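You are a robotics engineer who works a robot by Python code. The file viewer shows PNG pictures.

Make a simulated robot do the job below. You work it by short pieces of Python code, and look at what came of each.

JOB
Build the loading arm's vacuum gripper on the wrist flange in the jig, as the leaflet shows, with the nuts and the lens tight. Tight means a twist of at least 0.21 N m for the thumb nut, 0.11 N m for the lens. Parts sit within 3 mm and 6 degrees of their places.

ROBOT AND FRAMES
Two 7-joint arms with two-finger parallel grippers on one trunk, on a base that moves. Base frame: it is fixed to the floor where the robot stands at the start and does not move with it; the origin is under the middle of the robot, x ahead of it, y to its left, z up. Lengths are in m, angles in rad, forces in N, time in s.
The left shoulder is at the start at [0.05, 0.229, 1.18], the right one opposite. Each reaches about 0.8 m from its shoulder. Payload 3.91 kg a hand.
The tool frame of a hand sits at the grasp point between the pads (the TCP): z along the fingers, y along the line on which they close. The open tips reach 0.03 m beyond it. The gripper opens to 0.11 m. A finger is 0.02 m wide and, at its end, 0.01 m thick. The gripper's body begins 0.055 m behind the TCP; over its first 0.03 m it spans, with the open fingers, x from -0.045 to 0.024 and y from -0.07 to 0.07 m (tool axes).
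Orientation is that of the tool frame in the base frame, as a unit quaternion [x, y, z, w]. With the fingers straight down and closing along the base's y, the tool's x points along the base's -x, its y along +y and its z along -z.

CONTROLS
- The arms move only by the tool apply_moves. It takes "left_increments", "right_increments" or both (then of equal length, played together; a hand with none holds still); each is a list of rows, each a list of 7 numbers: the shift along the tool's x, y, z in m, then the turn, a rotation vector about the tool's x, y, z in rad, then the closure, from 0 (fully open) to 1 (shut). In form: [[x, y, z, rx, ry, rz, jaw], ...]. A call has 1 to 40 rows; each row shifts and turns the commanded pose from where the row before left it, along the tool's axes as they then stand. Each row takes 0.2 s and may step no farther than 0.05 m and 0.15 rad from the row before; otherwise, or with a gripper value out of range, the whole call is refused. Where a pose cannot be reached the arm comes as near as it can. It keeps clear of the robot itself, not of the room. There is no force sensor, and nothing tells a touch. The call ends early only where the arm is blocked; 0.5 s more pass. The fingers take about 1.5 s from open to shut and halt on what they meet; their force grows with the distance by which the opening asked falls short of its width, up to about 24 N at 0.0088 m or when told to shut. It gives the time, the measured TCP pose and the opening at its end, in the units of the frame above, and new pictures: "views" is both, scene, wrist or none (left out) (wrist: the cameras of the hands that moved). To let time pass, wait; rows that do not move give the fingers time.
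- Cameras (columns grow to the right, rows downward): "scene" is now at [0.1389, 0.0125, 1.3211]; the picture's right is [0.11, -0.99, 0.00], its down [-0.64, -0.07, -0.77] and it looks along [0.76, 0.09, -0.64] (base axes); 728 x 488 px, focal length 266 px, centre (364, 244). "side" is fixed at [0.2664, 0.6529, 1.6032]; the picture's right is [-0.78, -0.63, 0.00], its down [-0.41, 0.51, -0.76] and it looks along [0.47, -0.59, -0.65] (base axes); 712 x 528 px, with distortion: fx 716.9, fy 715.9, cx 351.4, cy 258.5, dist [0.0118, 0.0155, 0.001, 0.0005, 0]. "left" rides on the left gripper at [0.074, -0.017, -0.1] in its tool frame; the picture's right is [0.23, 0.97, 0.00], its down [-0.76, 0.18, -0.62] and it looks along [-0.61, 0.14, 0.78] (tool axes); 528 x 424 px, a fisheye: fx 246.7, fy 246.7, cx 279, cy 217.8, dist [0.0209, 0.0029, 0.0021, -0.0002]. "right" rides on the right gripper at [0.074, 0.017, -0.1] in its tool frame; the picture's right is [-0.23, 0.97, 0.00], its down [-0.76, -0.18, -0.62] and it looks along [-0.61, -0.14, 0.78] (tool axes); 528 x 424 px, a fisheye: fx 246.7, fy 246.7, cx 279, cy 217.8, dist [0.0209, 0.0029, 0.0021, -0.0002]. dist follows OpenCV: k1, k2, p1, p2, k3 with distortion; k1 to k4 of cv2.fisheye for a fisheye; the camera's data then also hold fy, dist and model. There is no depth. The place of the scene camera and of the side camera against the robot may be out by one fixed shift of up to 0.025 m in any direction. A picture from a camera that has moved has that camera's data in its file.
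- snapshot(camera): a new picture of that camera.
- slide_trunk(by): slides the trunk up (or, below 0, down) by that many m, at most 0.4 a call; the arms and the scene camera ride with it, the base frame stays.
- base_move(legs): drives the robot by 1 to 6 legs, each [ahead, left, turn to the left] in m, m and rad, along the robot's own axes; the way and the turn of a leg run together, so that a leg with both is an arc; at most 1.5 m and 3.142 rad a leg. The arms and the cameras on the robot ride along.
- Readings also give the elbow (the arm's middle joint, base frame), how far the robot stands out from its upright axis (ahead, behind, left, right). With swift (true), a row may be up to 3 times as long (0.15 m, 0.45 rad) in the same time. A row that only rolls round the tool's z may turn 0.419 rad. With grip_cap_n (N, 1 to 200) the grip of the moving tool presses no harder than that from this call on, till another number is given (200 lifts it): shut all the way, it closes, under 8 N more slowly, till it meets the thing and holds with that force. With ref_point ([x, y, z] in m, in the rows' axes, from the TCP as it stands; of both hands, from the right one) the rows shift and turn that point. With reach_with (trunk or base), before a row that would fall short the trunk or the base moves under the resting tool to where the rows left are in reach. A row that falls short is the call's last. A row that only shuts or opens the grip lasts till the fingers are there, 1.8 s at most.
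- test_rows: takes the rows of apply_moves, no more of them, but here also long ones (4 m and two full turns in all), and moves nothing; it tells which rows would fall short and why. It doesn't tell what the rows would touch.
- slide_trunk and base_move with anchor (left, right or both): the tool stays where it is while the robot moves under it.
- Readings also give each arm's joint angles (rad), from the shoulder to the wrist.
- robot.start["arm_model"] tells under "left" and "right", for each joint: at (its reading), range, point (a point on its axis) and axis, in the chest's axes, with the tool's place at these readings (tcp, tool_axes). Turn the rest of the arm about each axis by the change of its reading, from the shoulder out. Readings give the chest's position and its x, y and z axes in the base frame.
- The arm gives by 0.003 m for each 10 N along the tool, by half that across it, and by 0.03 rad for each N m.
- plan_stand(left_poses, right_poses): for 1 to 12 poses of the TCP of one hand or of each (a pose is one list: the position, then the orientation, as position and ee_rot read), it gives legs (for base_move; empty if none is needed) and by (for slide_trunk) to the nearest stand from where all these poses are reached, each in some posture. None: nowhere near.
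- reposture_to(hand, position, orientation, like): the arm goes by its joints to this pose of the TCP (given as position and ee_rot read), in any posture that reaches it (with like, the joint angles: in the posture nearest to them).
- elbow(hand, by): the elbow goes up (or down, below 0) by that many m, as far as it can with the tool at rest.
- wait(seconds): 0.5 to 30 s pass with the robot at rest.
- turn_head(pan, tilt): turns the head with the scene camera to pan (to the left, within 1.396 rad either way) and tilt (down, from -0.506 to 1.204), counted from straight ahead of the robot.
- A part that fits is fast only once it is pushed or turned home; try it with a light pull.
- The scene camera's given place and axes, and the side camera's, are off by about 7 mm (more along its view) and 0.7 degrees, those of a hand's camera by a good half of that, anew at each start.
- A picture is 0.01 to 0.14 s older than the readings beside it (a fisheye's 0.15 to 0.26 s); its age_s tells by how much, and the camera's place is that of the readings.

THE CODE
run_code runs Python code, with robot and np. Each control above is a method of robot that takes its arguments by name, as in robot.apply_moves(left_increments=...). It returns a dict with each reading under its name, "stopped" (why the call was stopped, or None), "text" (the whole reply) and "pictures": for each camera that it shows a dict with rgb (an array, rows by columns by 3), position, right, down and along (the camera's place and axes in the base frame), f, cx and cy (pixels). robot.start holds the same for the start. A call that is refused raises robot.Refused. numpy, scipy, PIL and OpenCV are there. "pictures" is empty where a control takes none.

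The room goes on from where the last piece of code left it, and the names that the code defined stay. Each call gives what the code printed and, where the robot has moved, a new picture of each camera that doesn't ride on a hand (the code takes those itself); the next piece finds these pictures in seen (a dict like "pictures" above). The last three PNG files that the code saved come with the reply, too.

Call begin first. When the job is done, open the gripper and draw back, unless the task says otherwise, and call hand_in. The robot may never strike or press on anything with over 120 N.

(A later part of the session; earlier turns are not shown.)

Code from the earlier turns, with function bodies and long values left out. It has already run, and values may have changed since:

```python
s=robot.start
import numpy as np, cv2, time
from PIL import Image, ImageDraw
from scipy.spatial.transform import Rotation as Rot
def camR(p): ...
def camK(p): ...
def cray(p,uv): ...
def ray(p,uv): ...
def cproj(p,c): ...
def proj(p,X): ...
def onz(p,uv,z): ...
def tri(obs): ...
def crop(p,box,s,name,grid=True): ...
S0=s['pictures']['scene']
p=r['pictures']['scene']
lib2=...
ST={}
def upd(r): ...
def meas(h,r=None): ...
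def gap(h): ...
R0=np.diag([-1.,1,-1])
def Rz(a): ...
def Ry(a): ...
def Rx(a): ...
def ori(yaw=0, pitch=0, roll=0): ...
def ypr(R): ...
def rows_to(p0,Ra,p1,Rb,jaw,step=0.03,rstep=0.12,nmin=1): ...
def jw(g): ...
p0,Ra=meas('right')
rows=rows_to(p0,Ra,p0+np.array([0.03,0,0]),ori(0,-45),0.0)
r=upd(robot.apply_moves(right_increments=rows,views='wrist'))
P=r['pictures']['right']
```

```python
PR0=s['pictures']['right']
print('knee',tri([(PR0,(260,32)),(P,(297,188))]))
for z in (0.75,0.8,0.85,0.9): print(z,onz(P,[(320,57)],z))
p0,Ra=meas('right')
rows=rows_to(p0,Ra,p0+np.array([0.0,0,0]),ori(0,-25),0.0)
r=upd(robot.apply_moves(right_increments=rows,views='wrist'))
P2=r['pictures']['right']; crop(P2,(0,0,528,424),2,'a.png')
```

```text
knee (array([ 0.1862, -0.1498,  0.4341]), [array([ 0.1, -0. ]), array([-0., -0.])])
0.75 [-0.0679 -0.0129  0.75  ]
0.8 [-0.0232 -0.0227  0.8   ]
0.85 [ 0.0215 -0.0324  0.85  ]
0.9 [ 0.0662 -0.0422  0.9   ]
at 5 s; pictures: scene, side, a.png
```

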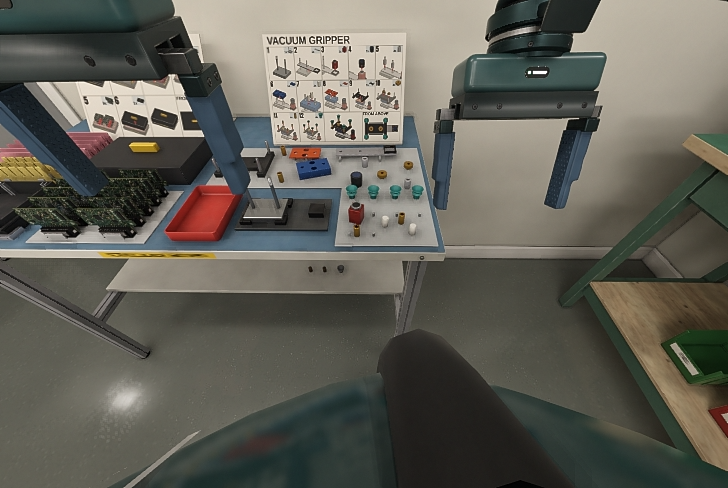

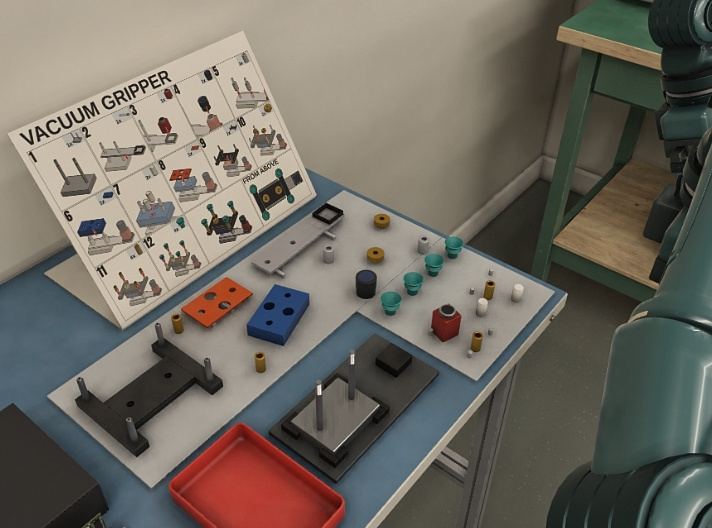

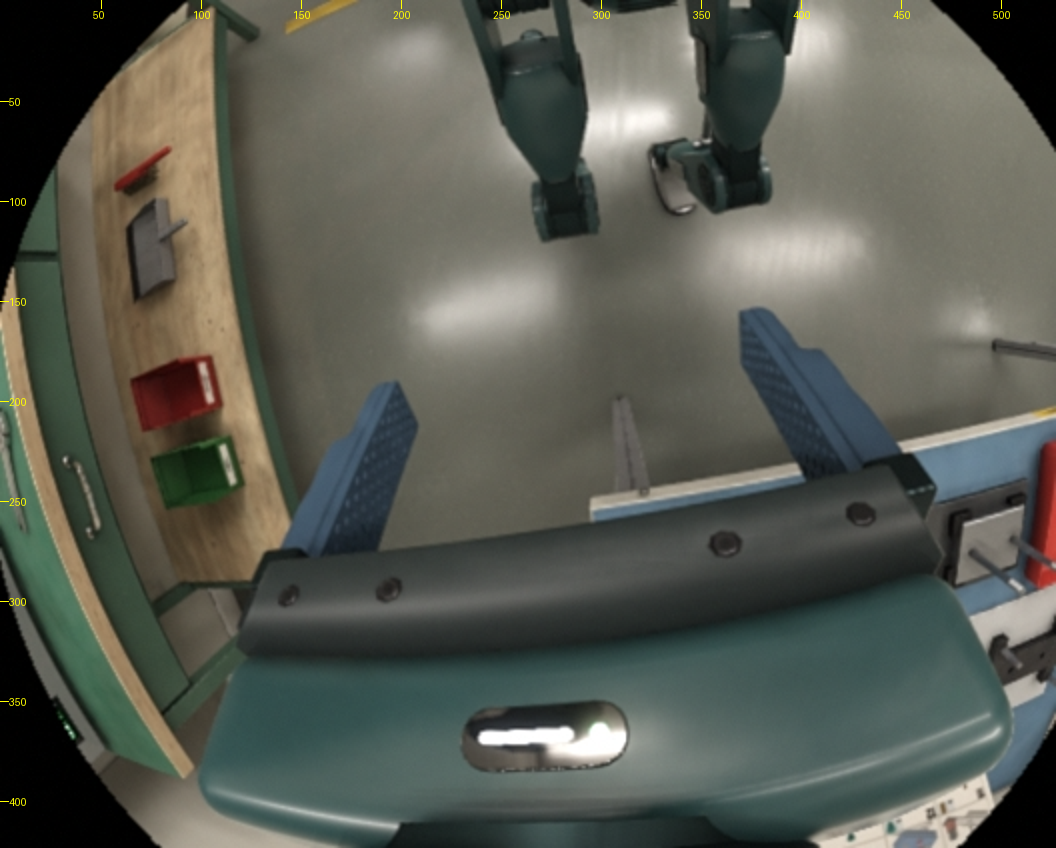

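```python
lib3 = r'''
from scipy.optimize import least_squares
AM=robot.start['arm_model']
def fk(h,q,full=False):
    m=AM[h]; R=np.eye(3); t=np.zeros(3); pts=[]
    for i in range(7):
        a=np.array(m['axis'][i]); a=a/np.linalg.norm(a); c=np.array(m['point'][i]); pts.append(R@c+t)
        Ri=Rot.from_rotvec(a*(q[i]-m['at'][i])).as_matrix()
        t=R@(c-Ri@c)+t; R=R@Ri
    p=R@np.array(m['tcp'])+t; Rt=R@np.array(m['tool_axes']).T
    return (p,Rt,np.array(pts)) if full else (p,Rt)
def ik(h,p,R,q0=None):
    rg=np.array(AM[h]['range']); q0=np.clip(np.array(q0 if q0 is not None else AM[h]['at']),rg[:,0]+.02,rg[:,1]-.02)
    def f(q):
        a,b=fk(h,q); return np.r_[(a-p),0.2*Rot.from_matrix(R.T@b).as_rotvec(),0.001*(q-q0)]
    s=least_squares(f,q0,bounds=(rg[:,0]+.015,rg[:,1]-.015))
    return s.x,np.linalg.norm(s.fun[:6])
'''
open('lib3.py','w').write(lib3); exec(lib3)
for base in [(0.32,0.15,1.18),(0.33,0.15,1.12),(0.33,0.2,1.12)]:
  print(base)
  for h,n,p,yaws in [('right','bracket',(0.91,0.0,0.875),(90,-90)),('right','jig',(0.628,0.17,0.89),(90,-90,0)),('right','jig',(0.628,0.235,0.95),(90,0,45)),('left','jig',(0.628,0.235,0.95),(-90,0,90)),('left','gasket',(0.905,0.176,0.875),(-90,90,0)),('right','gasket',(0.905,0.176,0.875),(90,0)),('left','frame',(0.85,0.35,0.875),(-90,90)),('right','filt',(0.56,-0.1,0.875),(0,90)),('right','pin',(0.57,0.3,0.98),(0,90))]:
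    for y in yaws:
        q0=np.array(AM[h]['at']); q0[6]+=np.radians(y)*(1 if h=='left' else -1)
        q,e=ik(h,np.array(p)-np.array(base),ori(y),q0); print('  ',h,n,y,np.round(q,2),round(e,4))
```

```text
(0.32, 0.15, 1.18)
   right bracket 90 [ 1.88  0.26 -2.55  1.59 -1.85  0.58 -2.99] 0.1027
   right bracket -90 [ 1.3   0.33 -1.45  0.97 -1.8   1.46 -0.93] 0.0
   right jig 90 [ 1.2   0.23 -1.57  1.96 -1.94  1.63 -2.99] 0.0
   right jig -90 [ 1.17  0.23 -1.55  1.96 -1.95  1.66  0.14] 0.0
   right jig 0 [ 1.17  0.23 -1.55  1.96 -1.95  1.66 -1.43] 0.0
   right jig 90 [ 1.32  0.   -1.49  1.81 -1.8   1.7  -2.93] 0.0
   right jig 0 [ 1.31  0.   -1.49  1.81 -1.8   1.71 -1.36] 0.0
   right jig 45 [ 1.31  0.   -1.49  1.81 -1.8   1.71 -2.15] 0.0
   left jig -90 [ 1.86  0.5  -2.    2.27 -1.57  1.19 -2.99] 0.0044
   left jig 0 [ 1.5   0.59 -1.66  2.25 -1.69  1.51 -1.47] 0.0
   left jig 90 [ 1.5   0.59 -1.66  2.25 -1.69  1.51  0.1 ] 0.0
   left gasket -90 [ 1.88 -0.04 -2.55  1.45 -1.6   0.55 -2.99] 0.0975
   left gasket 90 [ 1.43  0.   -1.75  0.74 -1.54  1.34 -0.83] 0.0
   left gasket 0 [ 1.43  0.   -1.75  0.74 -1.54  1.34 -2.4 ] 0.0
   right gasket 90 [ 1.82 -0.11 -2.45  1.35 -1.57  0.64 -2.99] 0.1
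   right gasket 0 [ 1.34 -0.22 -1.51  0.45 -1.77  1.42 -2.47] 0.0001
   left frame -90 [ 1.92  0.42 -2.55  1.8  -1.92  0.67 -2.99] 0.0886
   left frame 90 [ 1.43  0.62 -1.73  1.39 -1.64  1.32 -0.78] 0.0
   right filt 0 [ 1.08  1.3  -1.62  2.5  -2.05  1.38 -1.9 ] 0.0061
   right filt 90 [ 1.88  0.9  -2.55  2.5  -2.1   1.07 -2.99] 0.0291
   right pin 0 [ 1.39 -0.25 -1.49  1.72 -1.73  1.72 -1.19] 0.0
   right pin 90 [ 1.39 -0.25 -1.49  1.72 -1.72  1.72 -2.76] 0.0
(0.33, 0.15, 1.12)
   right bracket 90 [ 2.03  0.28 -2.55  1.71 -1.77  0.62 -2.99] 0.1076
   right bracket -90 [ 1.38  0.39 -1.4   1.12 -1.77  1.58 -0.86] 0.0
   right jig 90 [ 1.28  0.21 -1.46  2.04 -1.8   1.74 -2.92] 0.0
   right jig -90 [ 1.27  0.21 -1.46  2.04 -1.81  1.75  0.22] 0.0
   right jig 0 [ 1.27  0.21 -1.46  2.04 -1.81  1.75 -1.35] 0.0
   right jig 90 [ 1.43 -0.02 -1.4   1.84 -1.66  1.78 -2.87] 0.0
   right jig 0 [ 1.43 -0.02 -1.39  1.84 -1.66  1.78 -1.3 ] 0.0
   right jig 45 [ 1.43 -0.02 -1.39  1.84 -1.66  1.78 -2.09] 0.0
   left jig -90 [ 1.44  0.57 -1.37  2.3  -1.57  1.75 -2.99] 0.002
   left jig 0 [ 1.64  0.59 -1.56  2.29 -1.5   1.57 -1.44] 0.0
   left jig 90 [ 1.64  0.59 -1.56  2.29 -1.5   1.57  0.13] 0.0
   left gasket -90 [ 1.98  0.03 -2.43  1.56 -1.57  0.67 -2.99] 0.1012
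   left gasket 90 [ 1.53  0.08 -1.71  0.91 -1.52  1.44 -0.74] 0.0
   left gasket 0 [ 1.53  0.08 -1.71  0.91 -1.52  1.44 -2.31] 0.0
   right gasket 90 [ 1.89 -0.02 -2.28  1.45 -1.57  0.81 -2.99] 0.1018
   right gasket 0 [ 1.43 -0.1  -1.47  0.71 -1.75  1.54 -2.33] 0.0
   left frame -90 [ 2.08  0.44 -2.55  1.92 -1.84  0.73 -2.99] 0.0952
   left frame 90 [ 1.53  0.67 -1.68  1.5  -1.6   1.43 -0.74] 0.0
   right filt 0 [ 1.53  1.31 -1.82  2.5  -1.71  1.43 -1.95] 0.0306
   right filt 90 [ 2.11  0.74 -2.55  2.5  -1.75  1.05 -2.99] 0.0584
   right pin 0 [ 1.52 -0.27 -1.38  1.73 -1.59  1.77 -1.15] 0.0
   right pin 90 [ 1.52 -0.27 -1.39  1.73 -1.59  1.77 -2.72] 0.0
(0.33, 0.2, 1.12)
   right bracket 90 [ 2.03  0.4  -2.55  1.75 -1.87  0.66 -2.99] 0.1141
   right bracket -90 [ 1.37  0.5  -1.39  1.15 -1.77  1.58 -0.94] 0.0
   right jig 90 [ 1.26  0.38 -1.43  2.17 -1.8   1.75 -2.96] 0.0
   right jig -90 [ 1.25  0.38 -1.42  2.17 -1.81  1.76  0.18] 0.0
   right jig 0 [ 1.25  0.38 -1.42  2.17 -1.81  1.76 -1.39] 0.0
   right jig 90 [ 1.4   0.14 -1.37  2.   -1.65  1.8  -2.87] 0.0
   right jig 0 [ 1.4   0.14 -1.36  2.   -1.65  1.81 -1.3 ] 0.0
   right jig 45 [ 1.4   0.14 -1.36  2.   -1.65  1.81 -2.09] 0.0
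   left jig -90 [ 1.65  0.4  -1.57  2.19 -1.49  1.56 -2.93] 0.0
   left jig 0 [ 1.65  0.4  -1.57  2.19 -1.49  1.55 -1.36] 0.0
   left jig 90 [ 1.65  0.4  -1.57  2.19 -1.49  1.55  0.21] 0.0
   left gasket -90 [ 1.89 -0.01 -2.29  1.45 -1.57  0.81 -2.99] 0.1018
   left gasket 90 [ 1.52 -0.1  -1.72  0.72 -1.49  1.44 -0.76] 0.0
   left gasket 0 [ 1.52 -0.1  -1.72  0.72 -1.49  1.44 -2.33] 0.0
   right gasket 90 [ 1.98  0.03 -2.43  1.55 -1.57  0.68 -2.99] 0.1012
   right gasket 0 [ 1.41  0.07 -1.45  0.9  -1.76  1.56 -2.32] 0.0
   left frame -90 [ 2.1   0.31 -2.55  1.88 -1.73  0.66 -2.99] 0.0874
   left frame 90 [ 1.53  0.55 -1.68  1.47 -1.59  1.43 -0.65] 0.0
   right filt 0 [ 1.47  1.57 -1.75  2.5  -1.72  1.42 -2.21] 0.0219
   right filt 90 [ 2.05  0.89 -2.55  2.5  -1.85  1.21 -2.99] 0.0823
   right pin 0 [ 1.5  -0.13 -1.36  1.92 -1.57  1.8  -1.1 ] 0.0
   right pin 90 [ 1.5  -0.13 -1.36  1.92 -1.57  1.8  -2.67] 0.0
at 5 s; pictures: none, as the robot has not moved
```

```python
p0,Ra=meas('right')
rows=rows_to(p0,Ra,np.array([0.34,-0.2,1.12]),ori(0,0),0.0)
r=upd(robot.apply_moves(right_increments=rows))
r=upd(robot.base_move(legs=[[0.0,0.12,-0.005],[0.22,0,0]]))
print(r['text'])
```

```text
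time_s: 9.8
left_position: [0.5176, 0.293, 1.1858]
left_ee_rot: [-0.004, 1.0, -0.001, 0.0]
left_finger_gap: 0.1101
left_joint angles: [1.977, 0.85, -1.29, 2.14, -1.004, 1.888, -1.717]
left_elbow: [0.4589, 0.5675, 1.2712]
right_position: [0.5521, -0.0791, 1.1189]
right_ee_rot: [-0.003, 1.0, -0.002, -0.001]
right_finger_gap: 0.1098
right_joint angles: [1.998, 0.967, -1.576, 2.176, -1.169, 1.716, -1.904]
right_elbow: [0.4407, -0.3535, 1.2588]
trunk travel left (down, up): [-0.399, 0.104]
robot x, y, heading: [0.2099, 0.1225, 0.008]
stands out: [0.384, 0.295, 0.514, 0.531]
chest position: [0.212, 0.1186, 1.1791]
chest axes: [[1.0, 0.0049, -0.0004], [-0.0049, 1.0, 0.0], [0.0004, 0.0, 1.0]]
head pan, tilt: [0.0, 0.852]
at 10 s; pictures: scene, side
```

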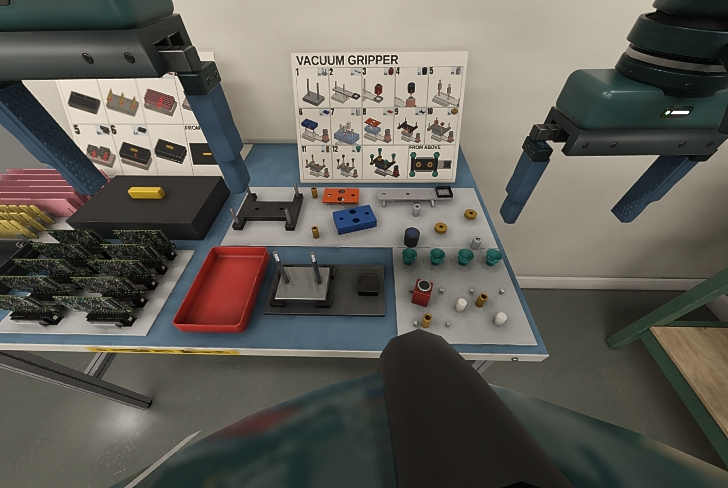

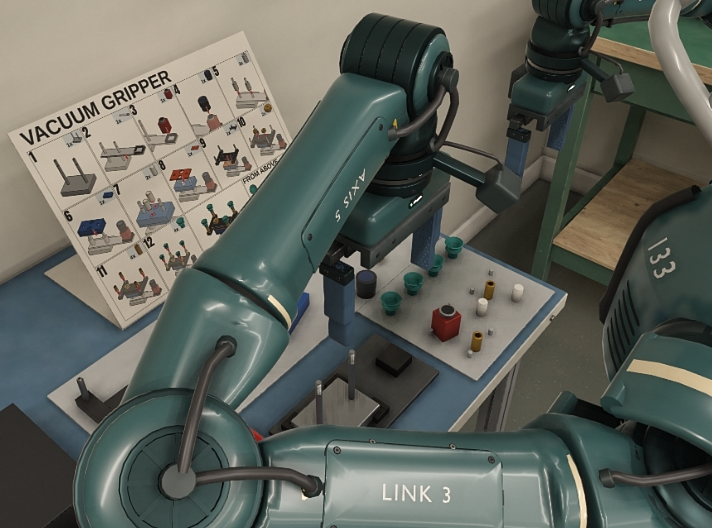

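```python
r=upd(robot.base_move(legs=[[0.095,0,0]]))
print(r['text'])
lib4 = r'''
CMD={}; JAW={'left':0.,'right':0.}
def sync(h): CMD[h]=meas(h)
def go(h,p=None,R=None,g=None,step=0.03,rstep=0.12,nmin=1,views=None,test=False,frm=None,**kw):
    p0,Ra=frm or CMD[h]
    p=p0 if p is None else np.array(p,float); R=Ra if R is None else R
    j=JAW[h] if g is None else jw(g)
    rows=rows_to(p0,Ra,p,R,j,step,rstep,nmin)
    if test:
        t=robot.test_rows(**{h+'_increments':rows})['text']
        if 'every row is in reach' not in t: raise Exception(t)
    for i in range(0,len(rows),40):
        a={h+'_increments':rows[i:i+40]}; a.update(kw)
        if views and i+40>=len(rows): a['views']=views
        r=upd(robot.apply_moves(**a))
        if r['stopped']: break
    JAW[h]=j; CMD[h]=(p,R)
    if r['stopped']: sync(h)
    return r
def err(h):
    p,R=meas(h); pc,Rc=CMD[h]
    return np.round((p-pc)*1000,1),np.round(np.degrees(Rot.from_matrix(R@Rc.T).as_rotvec()),2)
def stat(h):
    p,R=meas(h); print(h,p,np.round(ypr(R),2),'err',*err(h),'gap',gap(h),'q',ST['r'][h+'_joint angles'])
def snap(c): return robot.snapshot(camera=c)['pictures'][c]
'''
open('lib4.py','w').write(lib4); exec(lib4)
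sync('left'); sync('right')
go('right',[0.90,0.0,1.04],ori(10,25),test=True); stat('right')
robot.wait(seconds=0.5)
P=snap('right'); crop(P,(0,0,528,424),2.5,'a.png')
```

```text
time_s: 11.2
left_position: [0.6098, 0.2935, 1.1852]
left_ee_rot: [-0.004, 1.0, -0.001, 0.0]
left_finger_gap: 0.1101
left_joint angles: [1.977, 0.85, -1.29, 2.14, -1.004, 1.888, -1.717]
left_elbow: [0.5511, 0.5688, 1.2716]
right_position: [0.645, -0.0791, 1.1189]
right_ee_rot: [-0.003, 1.0, -0.002, -0.001]
right_finger_gap: 0.1098
right_joint angles: [1.998, 0.967, -1.576, 2.176, -1.169, 1.716, -1.904]
right_elbow: [0.5293, -0.3524, 1.2613]
trunk travel left (down, up): [-0.399, 0.104]
robot x, y, heading: [0.3006, 0.1219, 0.005]
stands out: [0.384, 0.295, 0.514, 0.531]
chest position: [0.3044, 0.1189, 1.1796]
chest axes: [[1.0, 0.0049, -0.0005], [-0.0049, 1.0, 0.0], [0.0005, 0.0, 1.0]]
head pan, tilt: [0.0, 0.852]
right [ 0.8992 -0.      1.0399] [10.13 24.91 -0.12] err [-0.8 -0.  -0.1] [-0.13  0.07  0.08] gap 0.1098 q [1.723, 0.532, -1.693, 1.492, -1.758, 1.234, -2.304]
at 14 s; pictures: scene, side, a.png
```

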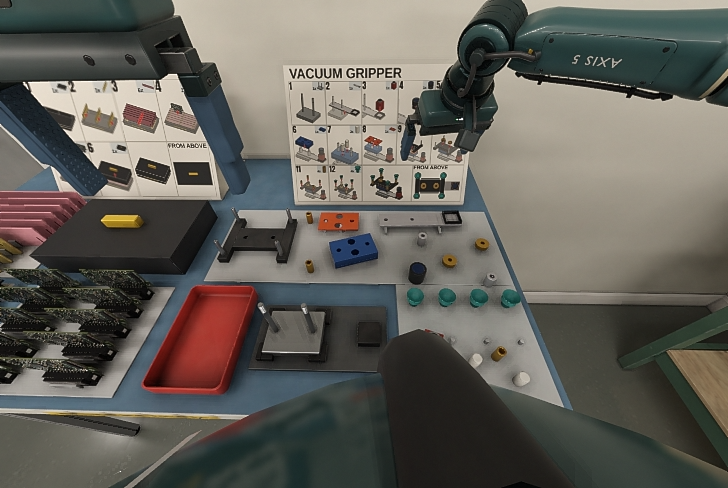

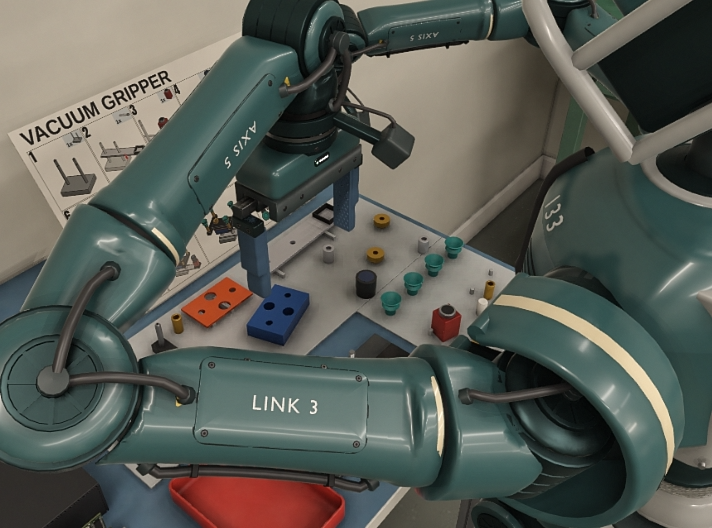

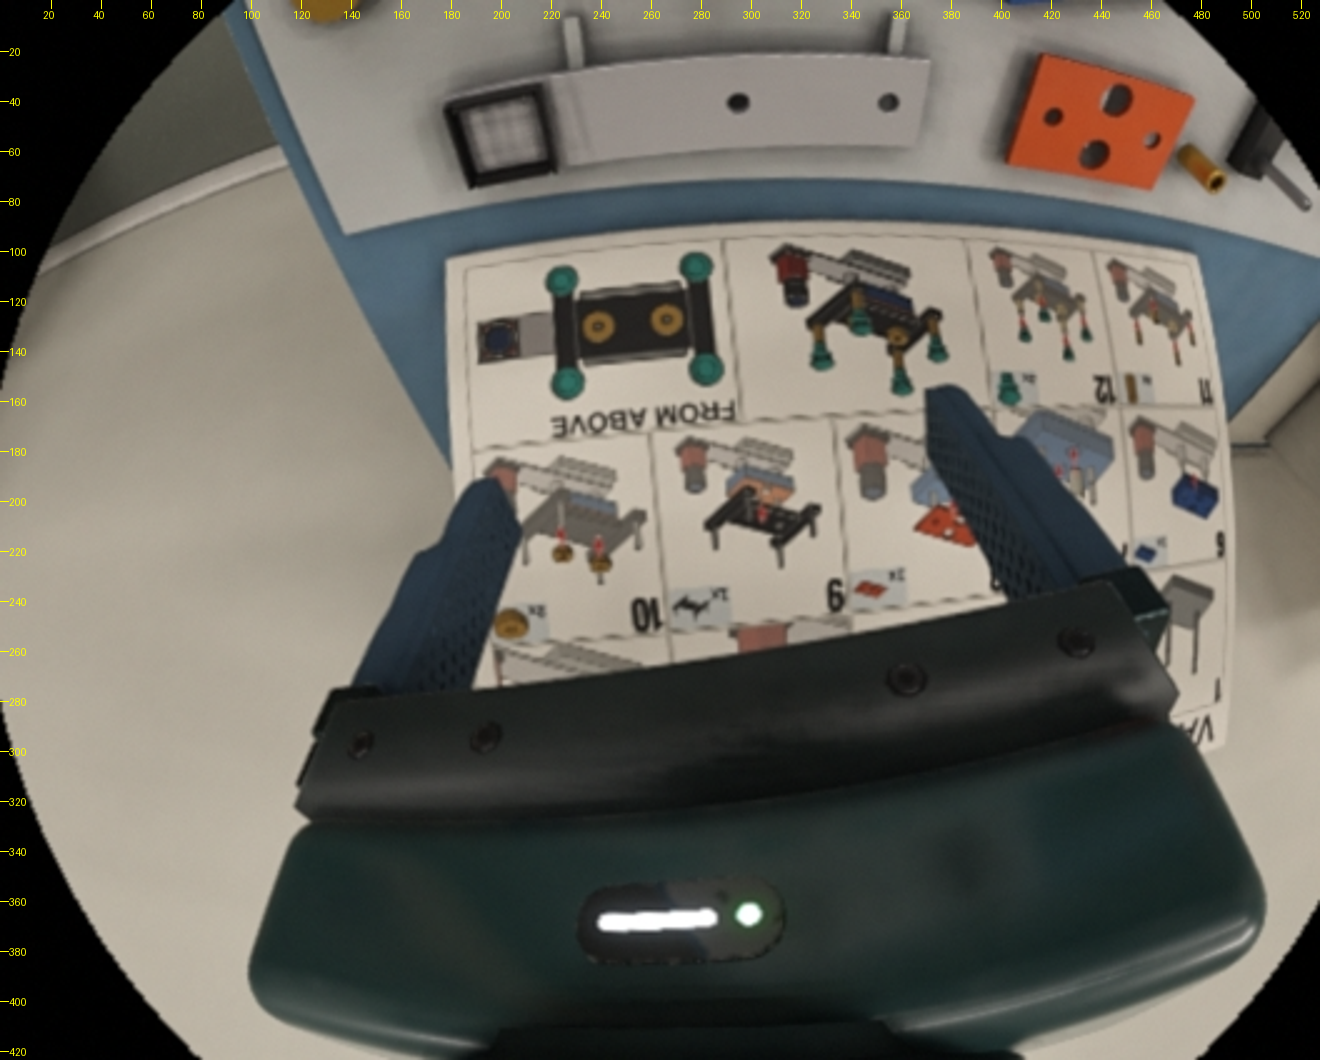

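```python
lib5 = r'''
def warp(p,O,ex,ey,w,h,res):
    u,v=np.meshgrid((np.arange(int(w/res))+.5)*res,(np.arange(int(h/res))+.5)*res)
    X=np.array(O)+u[...,None]*np.array(ex)+v[...,None]*np.array(ey)
    uv=proj(p,X.reshape(-1,3)).reshape(u.shape+(2,)).astype(np.float32)
    return cv2.remap(p['rgb'],uv[...,0],uv[...,1],cv2.INTER_CUBIC)
def top(p,c,z,w,h=None,res=0.0002,name=None,st=0.01,gain=1.0,gam=1.0):
    # top view: picture up = +x, picture right = -y ; w along y, h along x
    h=h or w
    a=warp(p,[c[0]+h/2,c[1]+w/2,z],[0,-1,0],[-1,0,0],w,h,res)
    if gain!=1 or gam!=1: a=(np.clip(a/255.*gain,0,1)**gam*255).astype(np.uint8)
    im=Image.fromarray(a); d=ImageDraw.Draw(im)
    for k in range(int(np.ceil((c[1]-w/2)/st)),int(np.floor((c[1]+w/2)/st))+1):
        X=(c[1]+w/2-k*st)/res; d.line([(X,0),(X,8)],fill=(255,255,0)); d.text((X-8,9),'%d'%round(k*st*1000),fill=(255,255,0))
    for k in range(int(np.ceil((c[0]-h/2)/st)),int(np.floor((c[0]+h/2)/st))+1):
        Y=(c[0]+h/2-k*st)/res; d.line([(0,Y),(8,Y)],fill=(255,255,0)); d.text((9,Y-5),'%d'%round(k*st*1000),fill=(255,255,0))
    if name: im.save(name)
    return im
def hcat(ims,name):
    W=sum(i.width for i in ims);H=max(i.height for i in ims);o=Image.new('RGB',(W,H));x=0
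    for i in ims:o.paste(i,(x,0));x+=i.width
    if name:o.save(name)
    return o
def vcat(ims,name):
    W=max(i.width for i in ims);H=sum(i.height for i in ims);o=Image.new('RGB',(W,H));y=0
    for i in ims:o.paste(i,(0,y));y+=i.height
    if name:o.save(name)
    return o
'''
open('lib5.py','w').write(lib5); exec(lib5)
Lb=np.array([0.978,0,0.85]); Lu=np.array([0.138,0,0.274]); Lu/=np.linalg.norm(Lu); Ln=np.array([-Lu[2],0,Lu[0]])
LP=[]
for y,sv in [(0.0,0.25),(0.17,0.25),(0.17,0.165),(0.0,0.165)]:
    p=Lb+Lu*sv+Ln*0.075+np.array([0,y,0])
    go('right',p,ori(8,45),test=True); robot.wait(seconds=0.5); LP.append(snap('right'))
ims=[]
for P,(y,sv) in zip(LP,[(0.0,0.21),(0.19,0.21),(0.19,0.11),(0.0,0.11)]):
    a=warp(P,Lb+Lu*(sv+0.075)+np.array([0,y+0.125,0]),[0,-1,0],-Lu,0.25,0.16,0.00033)
    ims.append(Image.fromarray(a))
vcat([hcat([ims[1],ims[0]],None),hcat([ims[2],ims[3]],None)],'a.png')
```

```text
at 22 s; pictures: scene, side, a.png
```

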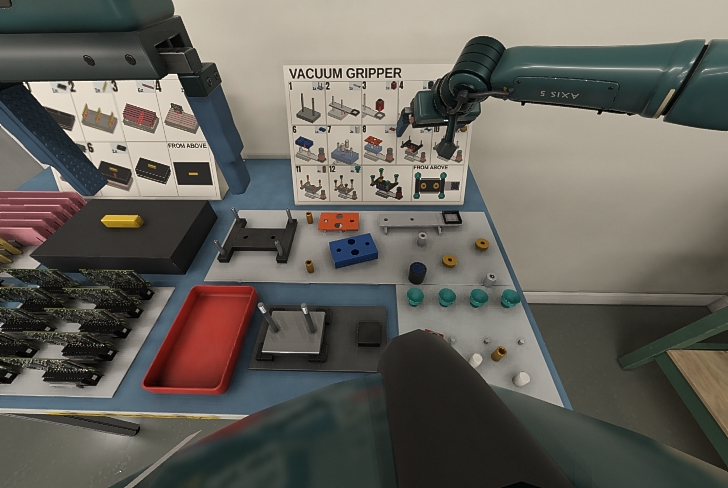

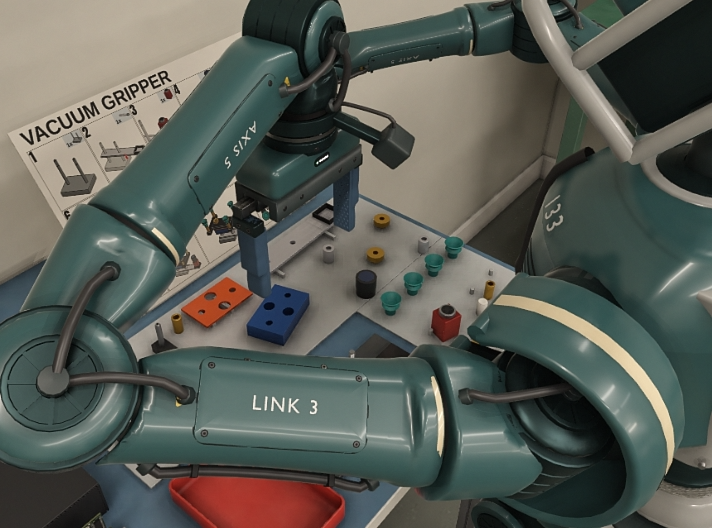

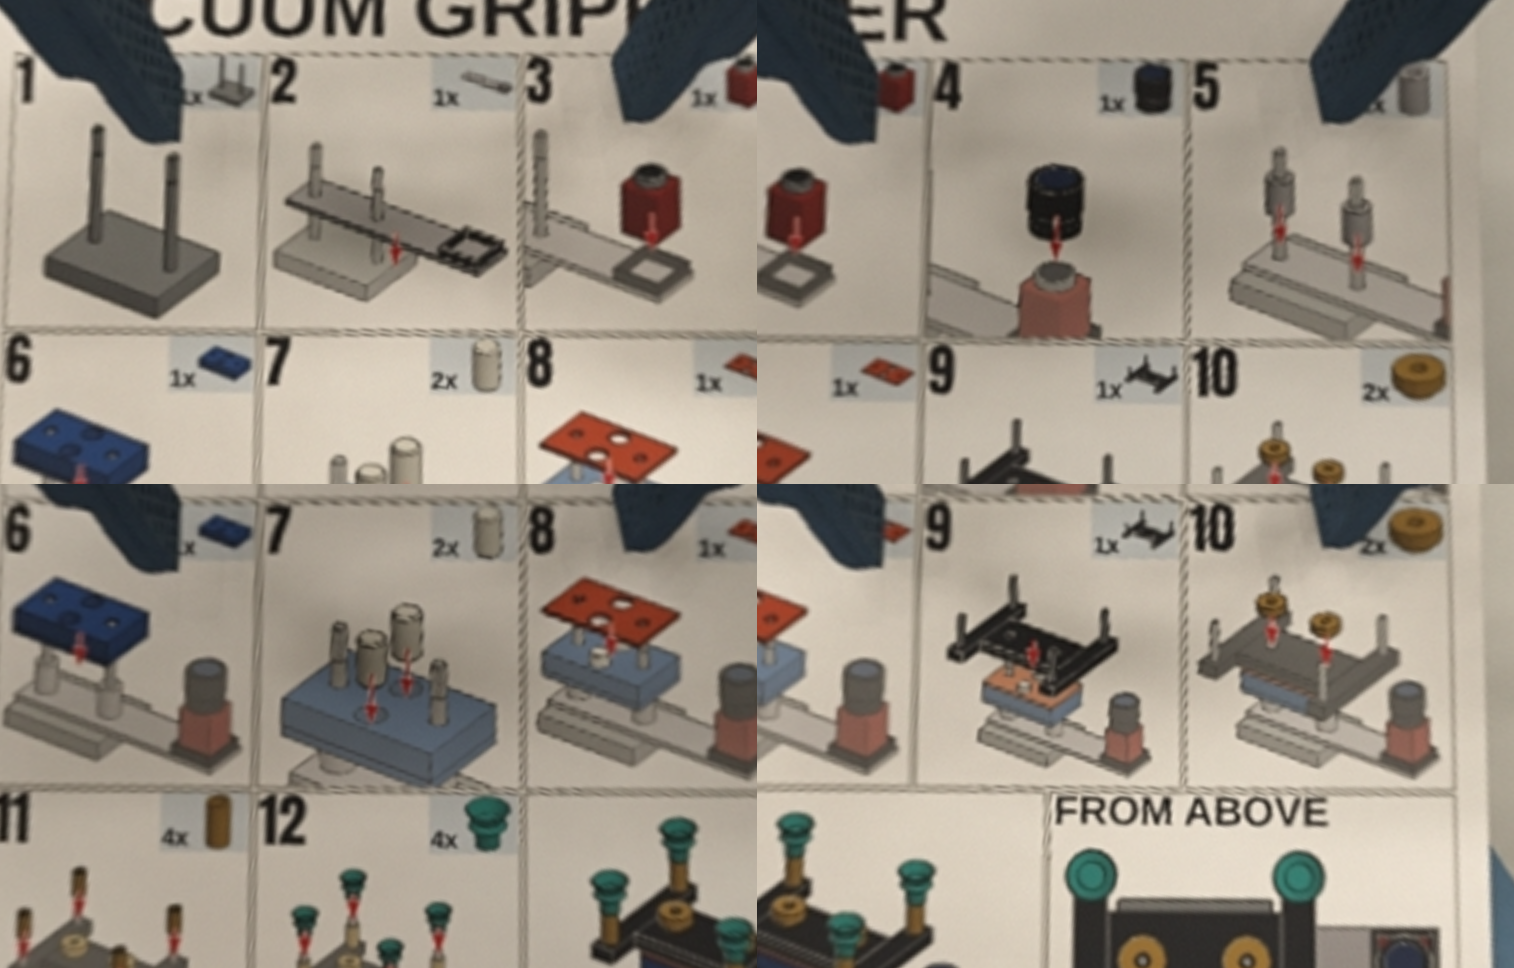

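```python
go('right',[0.88,0.0,1.03],ori(0,10))
go('left',[0.62,0.48,1.12],ori(0,0),test=True)
SV={}
def shot(h,n=None):
    r=upd(robot.wait(seconds=0.5)); p=snap(h); p['tp'],p['tR']=meas(h); p['cp'],p['cR']=CMD[h]; p['q']=r[h+'_joint angles']; p['h']=h; p['gap']=gap(h)
    if n: SV[n]=p
    return p
for n,p,y in [('a',[0.88,0.0,0.96],0),('b',[0.87,0.13,0.96],0),('c',[0.78,-0.06,0.97],0),('d',[0.67,-0.04,0.97],0),('e',[0.67,0.17,1.02],0),('f',[0.63,0.17,1.02],-90)]:
    if n=='e': go('right',[0.67,0.0,1.02])
    go('right',p,ori(y,0),test=True); shot('right',n); stat('right')
hcat([crop(SV[k],(60,0,500,300),1.7,None) for k in 'ab'],'a.png')
hcat([crop(SV[k],(60,0,500,300),1.7,None) for k in 'cd'],'b.png')
hcat([crop(SV[k],(60,0,500,300),1.7,None) for k in 'ef'],'c.png')
```

```text
right [ 0.8792 -0.0008  0.9597] [0.23 0.34 0.34] err [-0.8 -0.8 -0.3] [ 0.34 -0.34  0.23] gap 0.1098 q [1.597, 0.358, -1.726, 1.143, -1.489, 1.44, -2.36]
right [0.8687 0.1283 0.9603] [-0.   -0.11 -0.11] err [-1.3 -1.7  0.3] [-0.11  0.11  0.  ] gap 0.1098 q [1.571, 0.005, -1.719, 0.894, -1.477, 1.459, -2.255]
right [ 0.7784 -0.062   0.9718] [-0.11  0.11  0.  ] err [-1.6 -2.   1.8] [ 0.   -0.11 -0.11] gap 0.1098 q [1.644, 0.73, -1.742, 1.728, -1.538, 1.442, -2.145]
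right [ 0.6717 -0.0408  0.9695] [-0.11  0.11  0.  ] err [ 1.7 -0.8 -0.5] [ 0.   -0.11 -0.11] gap 0.1098 q [1.686, 0.831, -1.794, 2.161, -1.585, 1.414, -1.815]
right [0.6688 0.1705 1.0215] [-0.11 -0.    0.  ] err [-1.2  0.5  1.5] [ 0.    0.   -0.11] gap 0.1098 q [1.728, 0.134, -1.655, 1.751, -1.429, 1.482, -1.532]
right [0.6302 0.1708 1.021 ] [-89.84  -0.24   0.08] err [0.2 0.8 1. ] [ 0.24 -0.08  0.16] gap 0.1098 q [1.84, 0.119, -1.724, 1.88, -1.351, 1.375, 0.15]
at 40 s; pictures: scene, side, a.png, b.png, c.png
```

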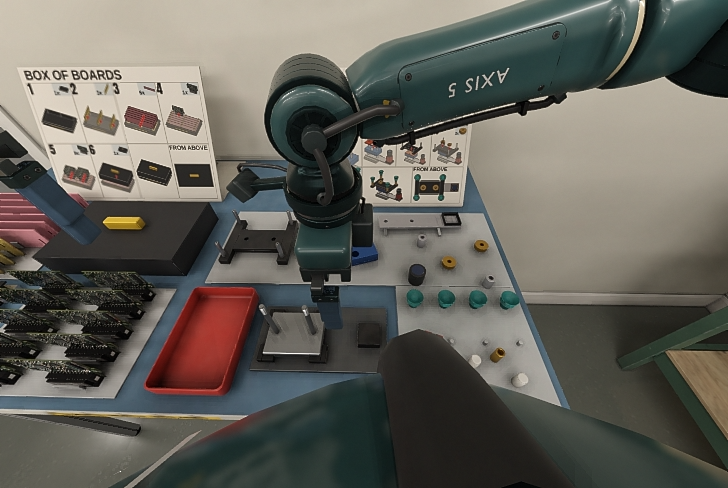

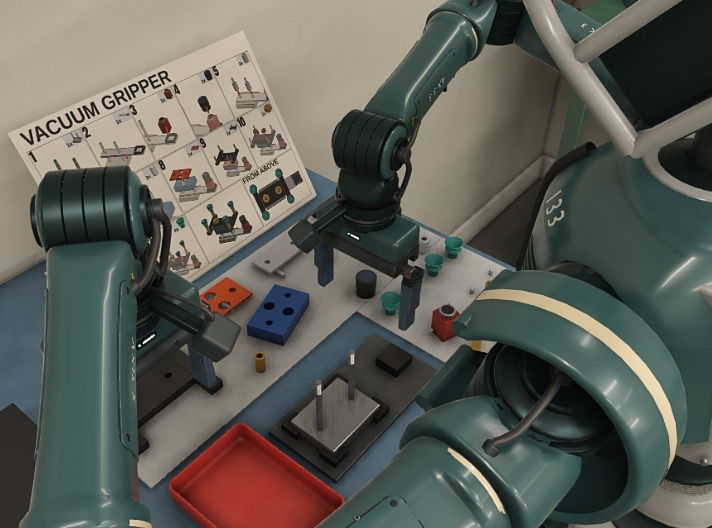

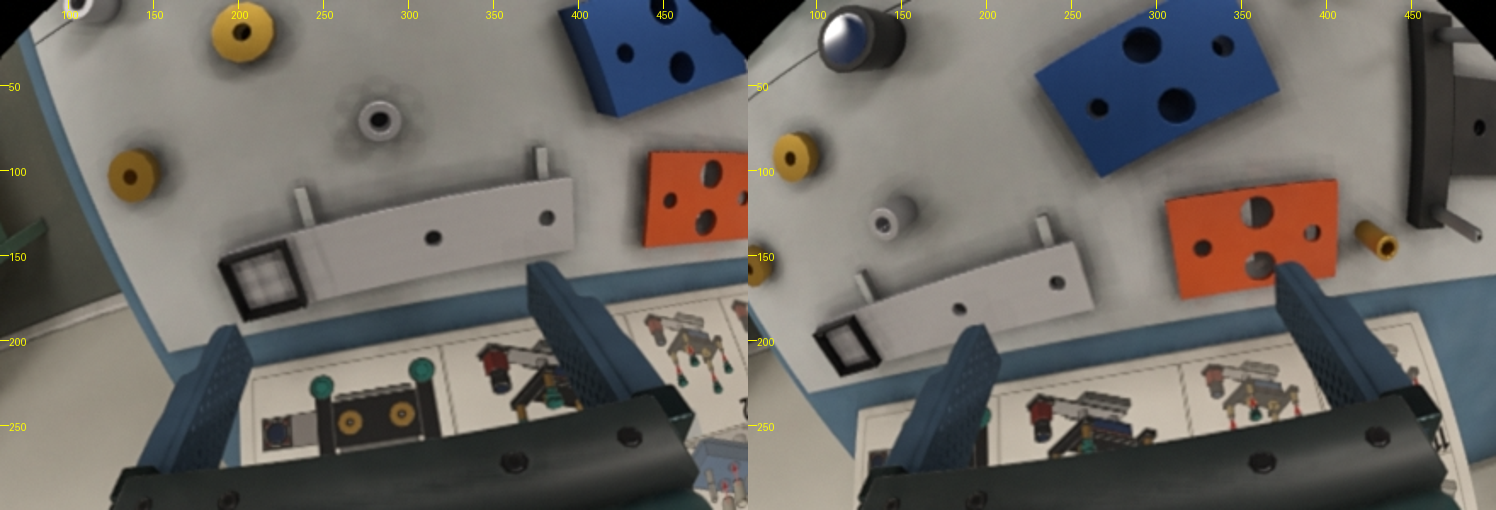

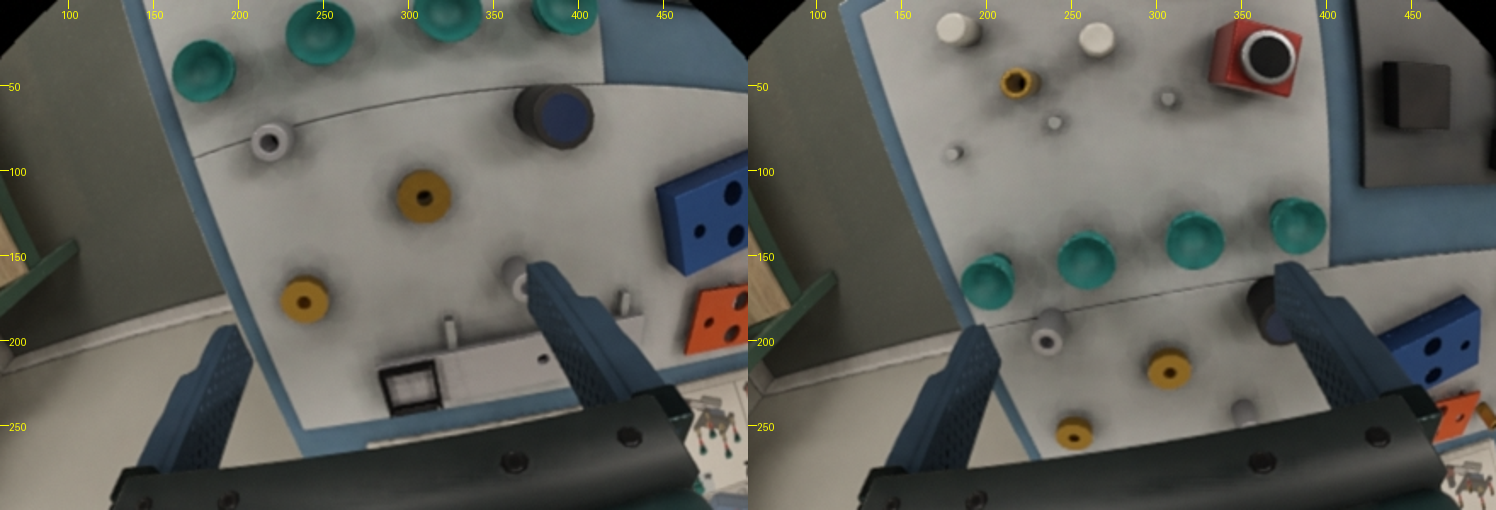

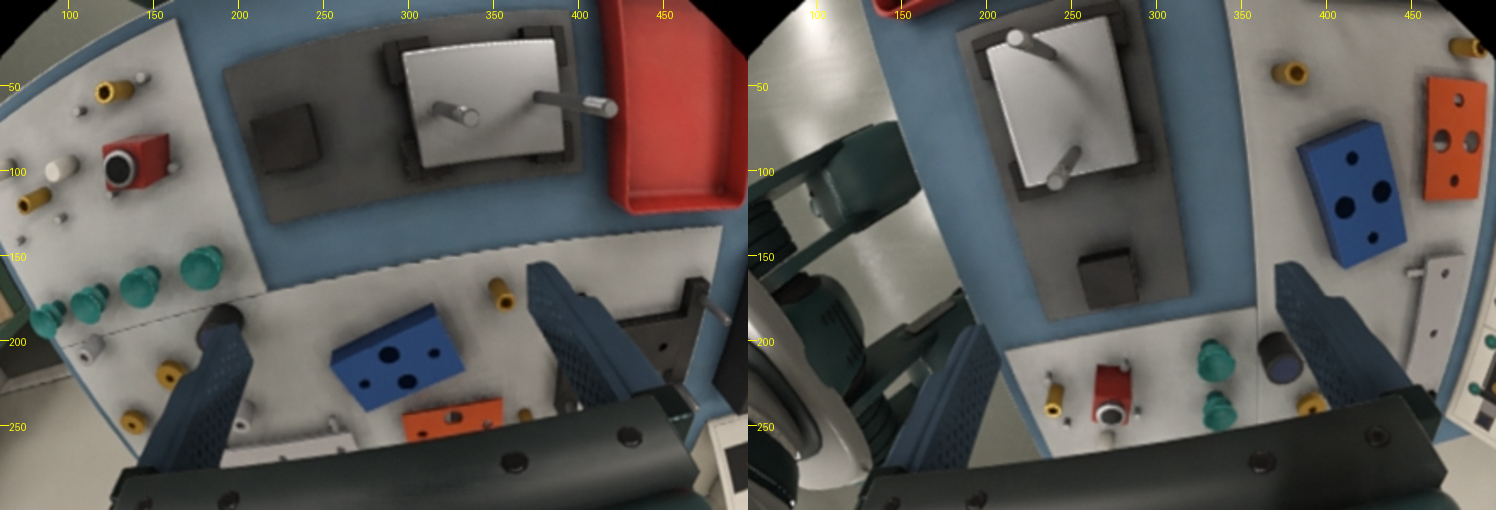

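```python
rng=np.random.default_rng(1)
CAL={'right':[SV[k] for k in 'abcdef'],'left':[]}
go('right',[0.78,0.1,1.03],ori(-90,0))
yaws=np.r_[np.linspace(-150,25,12),np.linspace(25,-150,12)]
for i,y in enumerate(yaws):
    for t in range(10):
        R=ori(y,rng.uniform(-12,12),rng.uniform(-10,10))
        z=rng.uniform(0.955,1.02)
        p=np.array([0.815,0.13,0])+Rz(np.radians(y))@np.array([rng.uniform(-0.02,0.04),rng.uniform(-0.025,0.025),0])+[0,0,z]
        try:
            go('right',p,R,test=True); break
        except Exception as e: last=e
    else:
        print('skip',y,last); continue
    P=shot('right'); CAL['right'].append(P); print(round(y),*err('right'))
```

```text
-150 [ 1.1 -1.5  1.9] [ 0.01 -0.25 -0.12]
-134 [-0.6 -2.1  2.3] [ 0.3   0.01 -0.05]
-118 [-3.1 -1.4  2.1] [ 0.37 -0.2  -0.15]
-102 [-0.1 -0.7  0.6] [ 0.38 -0.07  0.14]
-86 [-1.5 -1.1  0.7] [ 0.14 -0.14 -0.07]
-70 [-0.1  0.5  2.2] [0.06 0.04 0.14]
-55 [ 0.1 -0.3  1.5] [ 0.12 -0.29 -0.04]
-39 [-1.4 -1.8  0. ] [ 0.34 -0.17 -0.06]
-23 [-1.3 -1.6  2.4] [ 0.16 -0.13 -0.14]
-7 [-1.1 -0.7  0.9] [ 0.25 -0.12 -0.06]
9 [-1.1  1.2  3.2] [0.11 0.03 0.12]
25 [-0.7  1.8  1.8] [ 0.18 -0.03 -0.24]
25 [-1.4  0.6  3.5] [ 0.14 -0.12  0.21]
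9 [-0.6 -0.4  2.3] [ 0.26 -0.02  0.42]
-7 [-1.7 -0.   3.3] [ 0.19 -0.04 -0.12]
-23 [-1.9 -1.5  2.7] [0.12 0.03 0.11]
-39 [-0.7 -1.3  2.2] [ 0.28 -0.22  0.1 ]
-55 [0.2 0.5 3.2] [ 0.13 -0.24  0.13]
-70 [-0.5  0.4  1.3] [ 0.13 -0.18  0.06]
-86 [-0.1  0.   0. ] [-0.24 -0.24  0.15]
-102 [-1.1 -0.8  0.8] [0.21 0.08 0.04]
-118 [-2.1 -2.4  0.7] [0.03 0.06 0.12]
-134 [-0.6 -0.6  1.3] [ 0.23 -0.31  0.01]
-150 [-0.9 -0.3  1.5] [ 0.21 -0.24 -0.2 ]
at 80 s; pictures: scene, side
```

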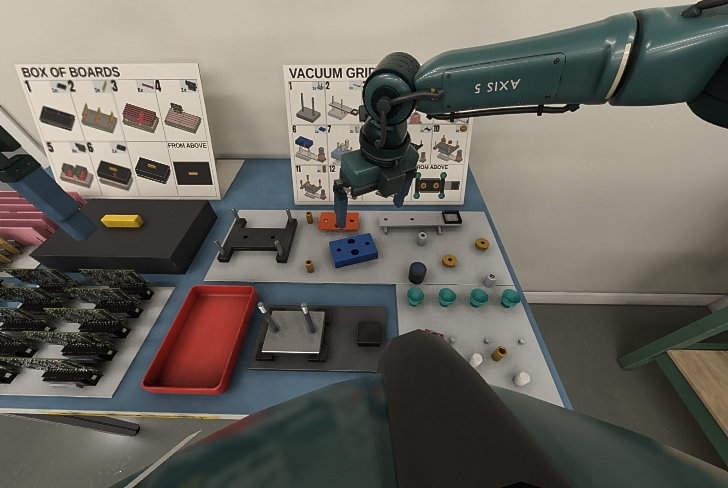

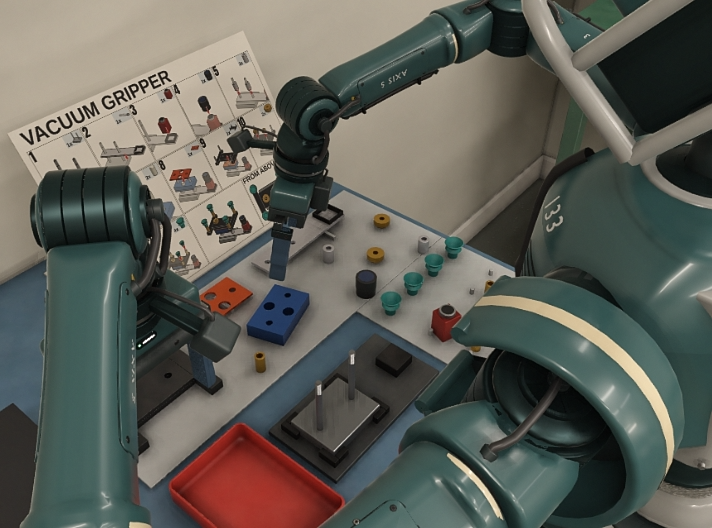

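```python
for P in CAL['right'][::3]:
    a=P['tR'].T@(P['position']-P['tp']); Rm=P['tR'].T@camR(P)
    b=P['cR'].T@(P['position']-P['cp'])
    print(a*1000, Rot.from_matrix(Rm).as_rotvec(degrees=True), b*1000)
ims=[top(CAL['right'][i],(0.85,0.11),0.865,0.3,0.2,0.0004,st=0.02) for i in (1,8,12,17)]
vcat([hcat(ims[:2],None),hcat(ims[2:],None)],'a.png')
```

```text
[  74.1292   17.6001 -100.5439] [-27.369  -34.603   98.8079] [ 75.6  15.9 -99.9]
[  75.5335   16.8488 -100.2512] [-27.3315 -34.3193  98.64  ] [ 74.   16.2 -99.6]
[ 72.0673  16.7142 -99.991 ] [-27.4738 -34.5648  98.6296] [  71.8494   18.809  -101.8984]
[  72.4035   15.6928 -100.2547] [-27.3857 -34.6025  98.893 ] [  71.0672   15.4228 -101.3225]
[  74.242    17.3593 -100.6527] [-27.3116 -34.6455  98.5791] [  74.0335   16.5713 -102.1056]
[  73.9628   17.4418 -102.0671] [-27.3002 -34.537   98.7472] [  75.0594   16.2548 -102.8914]
[  74.1481   16.9139 -100.4406] [-27.5261 -34.6548  98.7789] [  75.929    17.1019 -103.7569]
[ 74.0074  19.0924 -99.1774] [-27.3609 -34.563   98.6086] [  75.5378   16.8166 -101.8112]
[  73.3709   16.9744 -101.3341] [-27.492  -34.5279  98.7376] [  73.6829   15.9948 -102.8019]
[  73.8081   16.8536 -101.3115] [-27.4129 -34.5061  98.7836] [  70.7839   16.136  -102.2442]
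at 80 s; pictures: a.png
```

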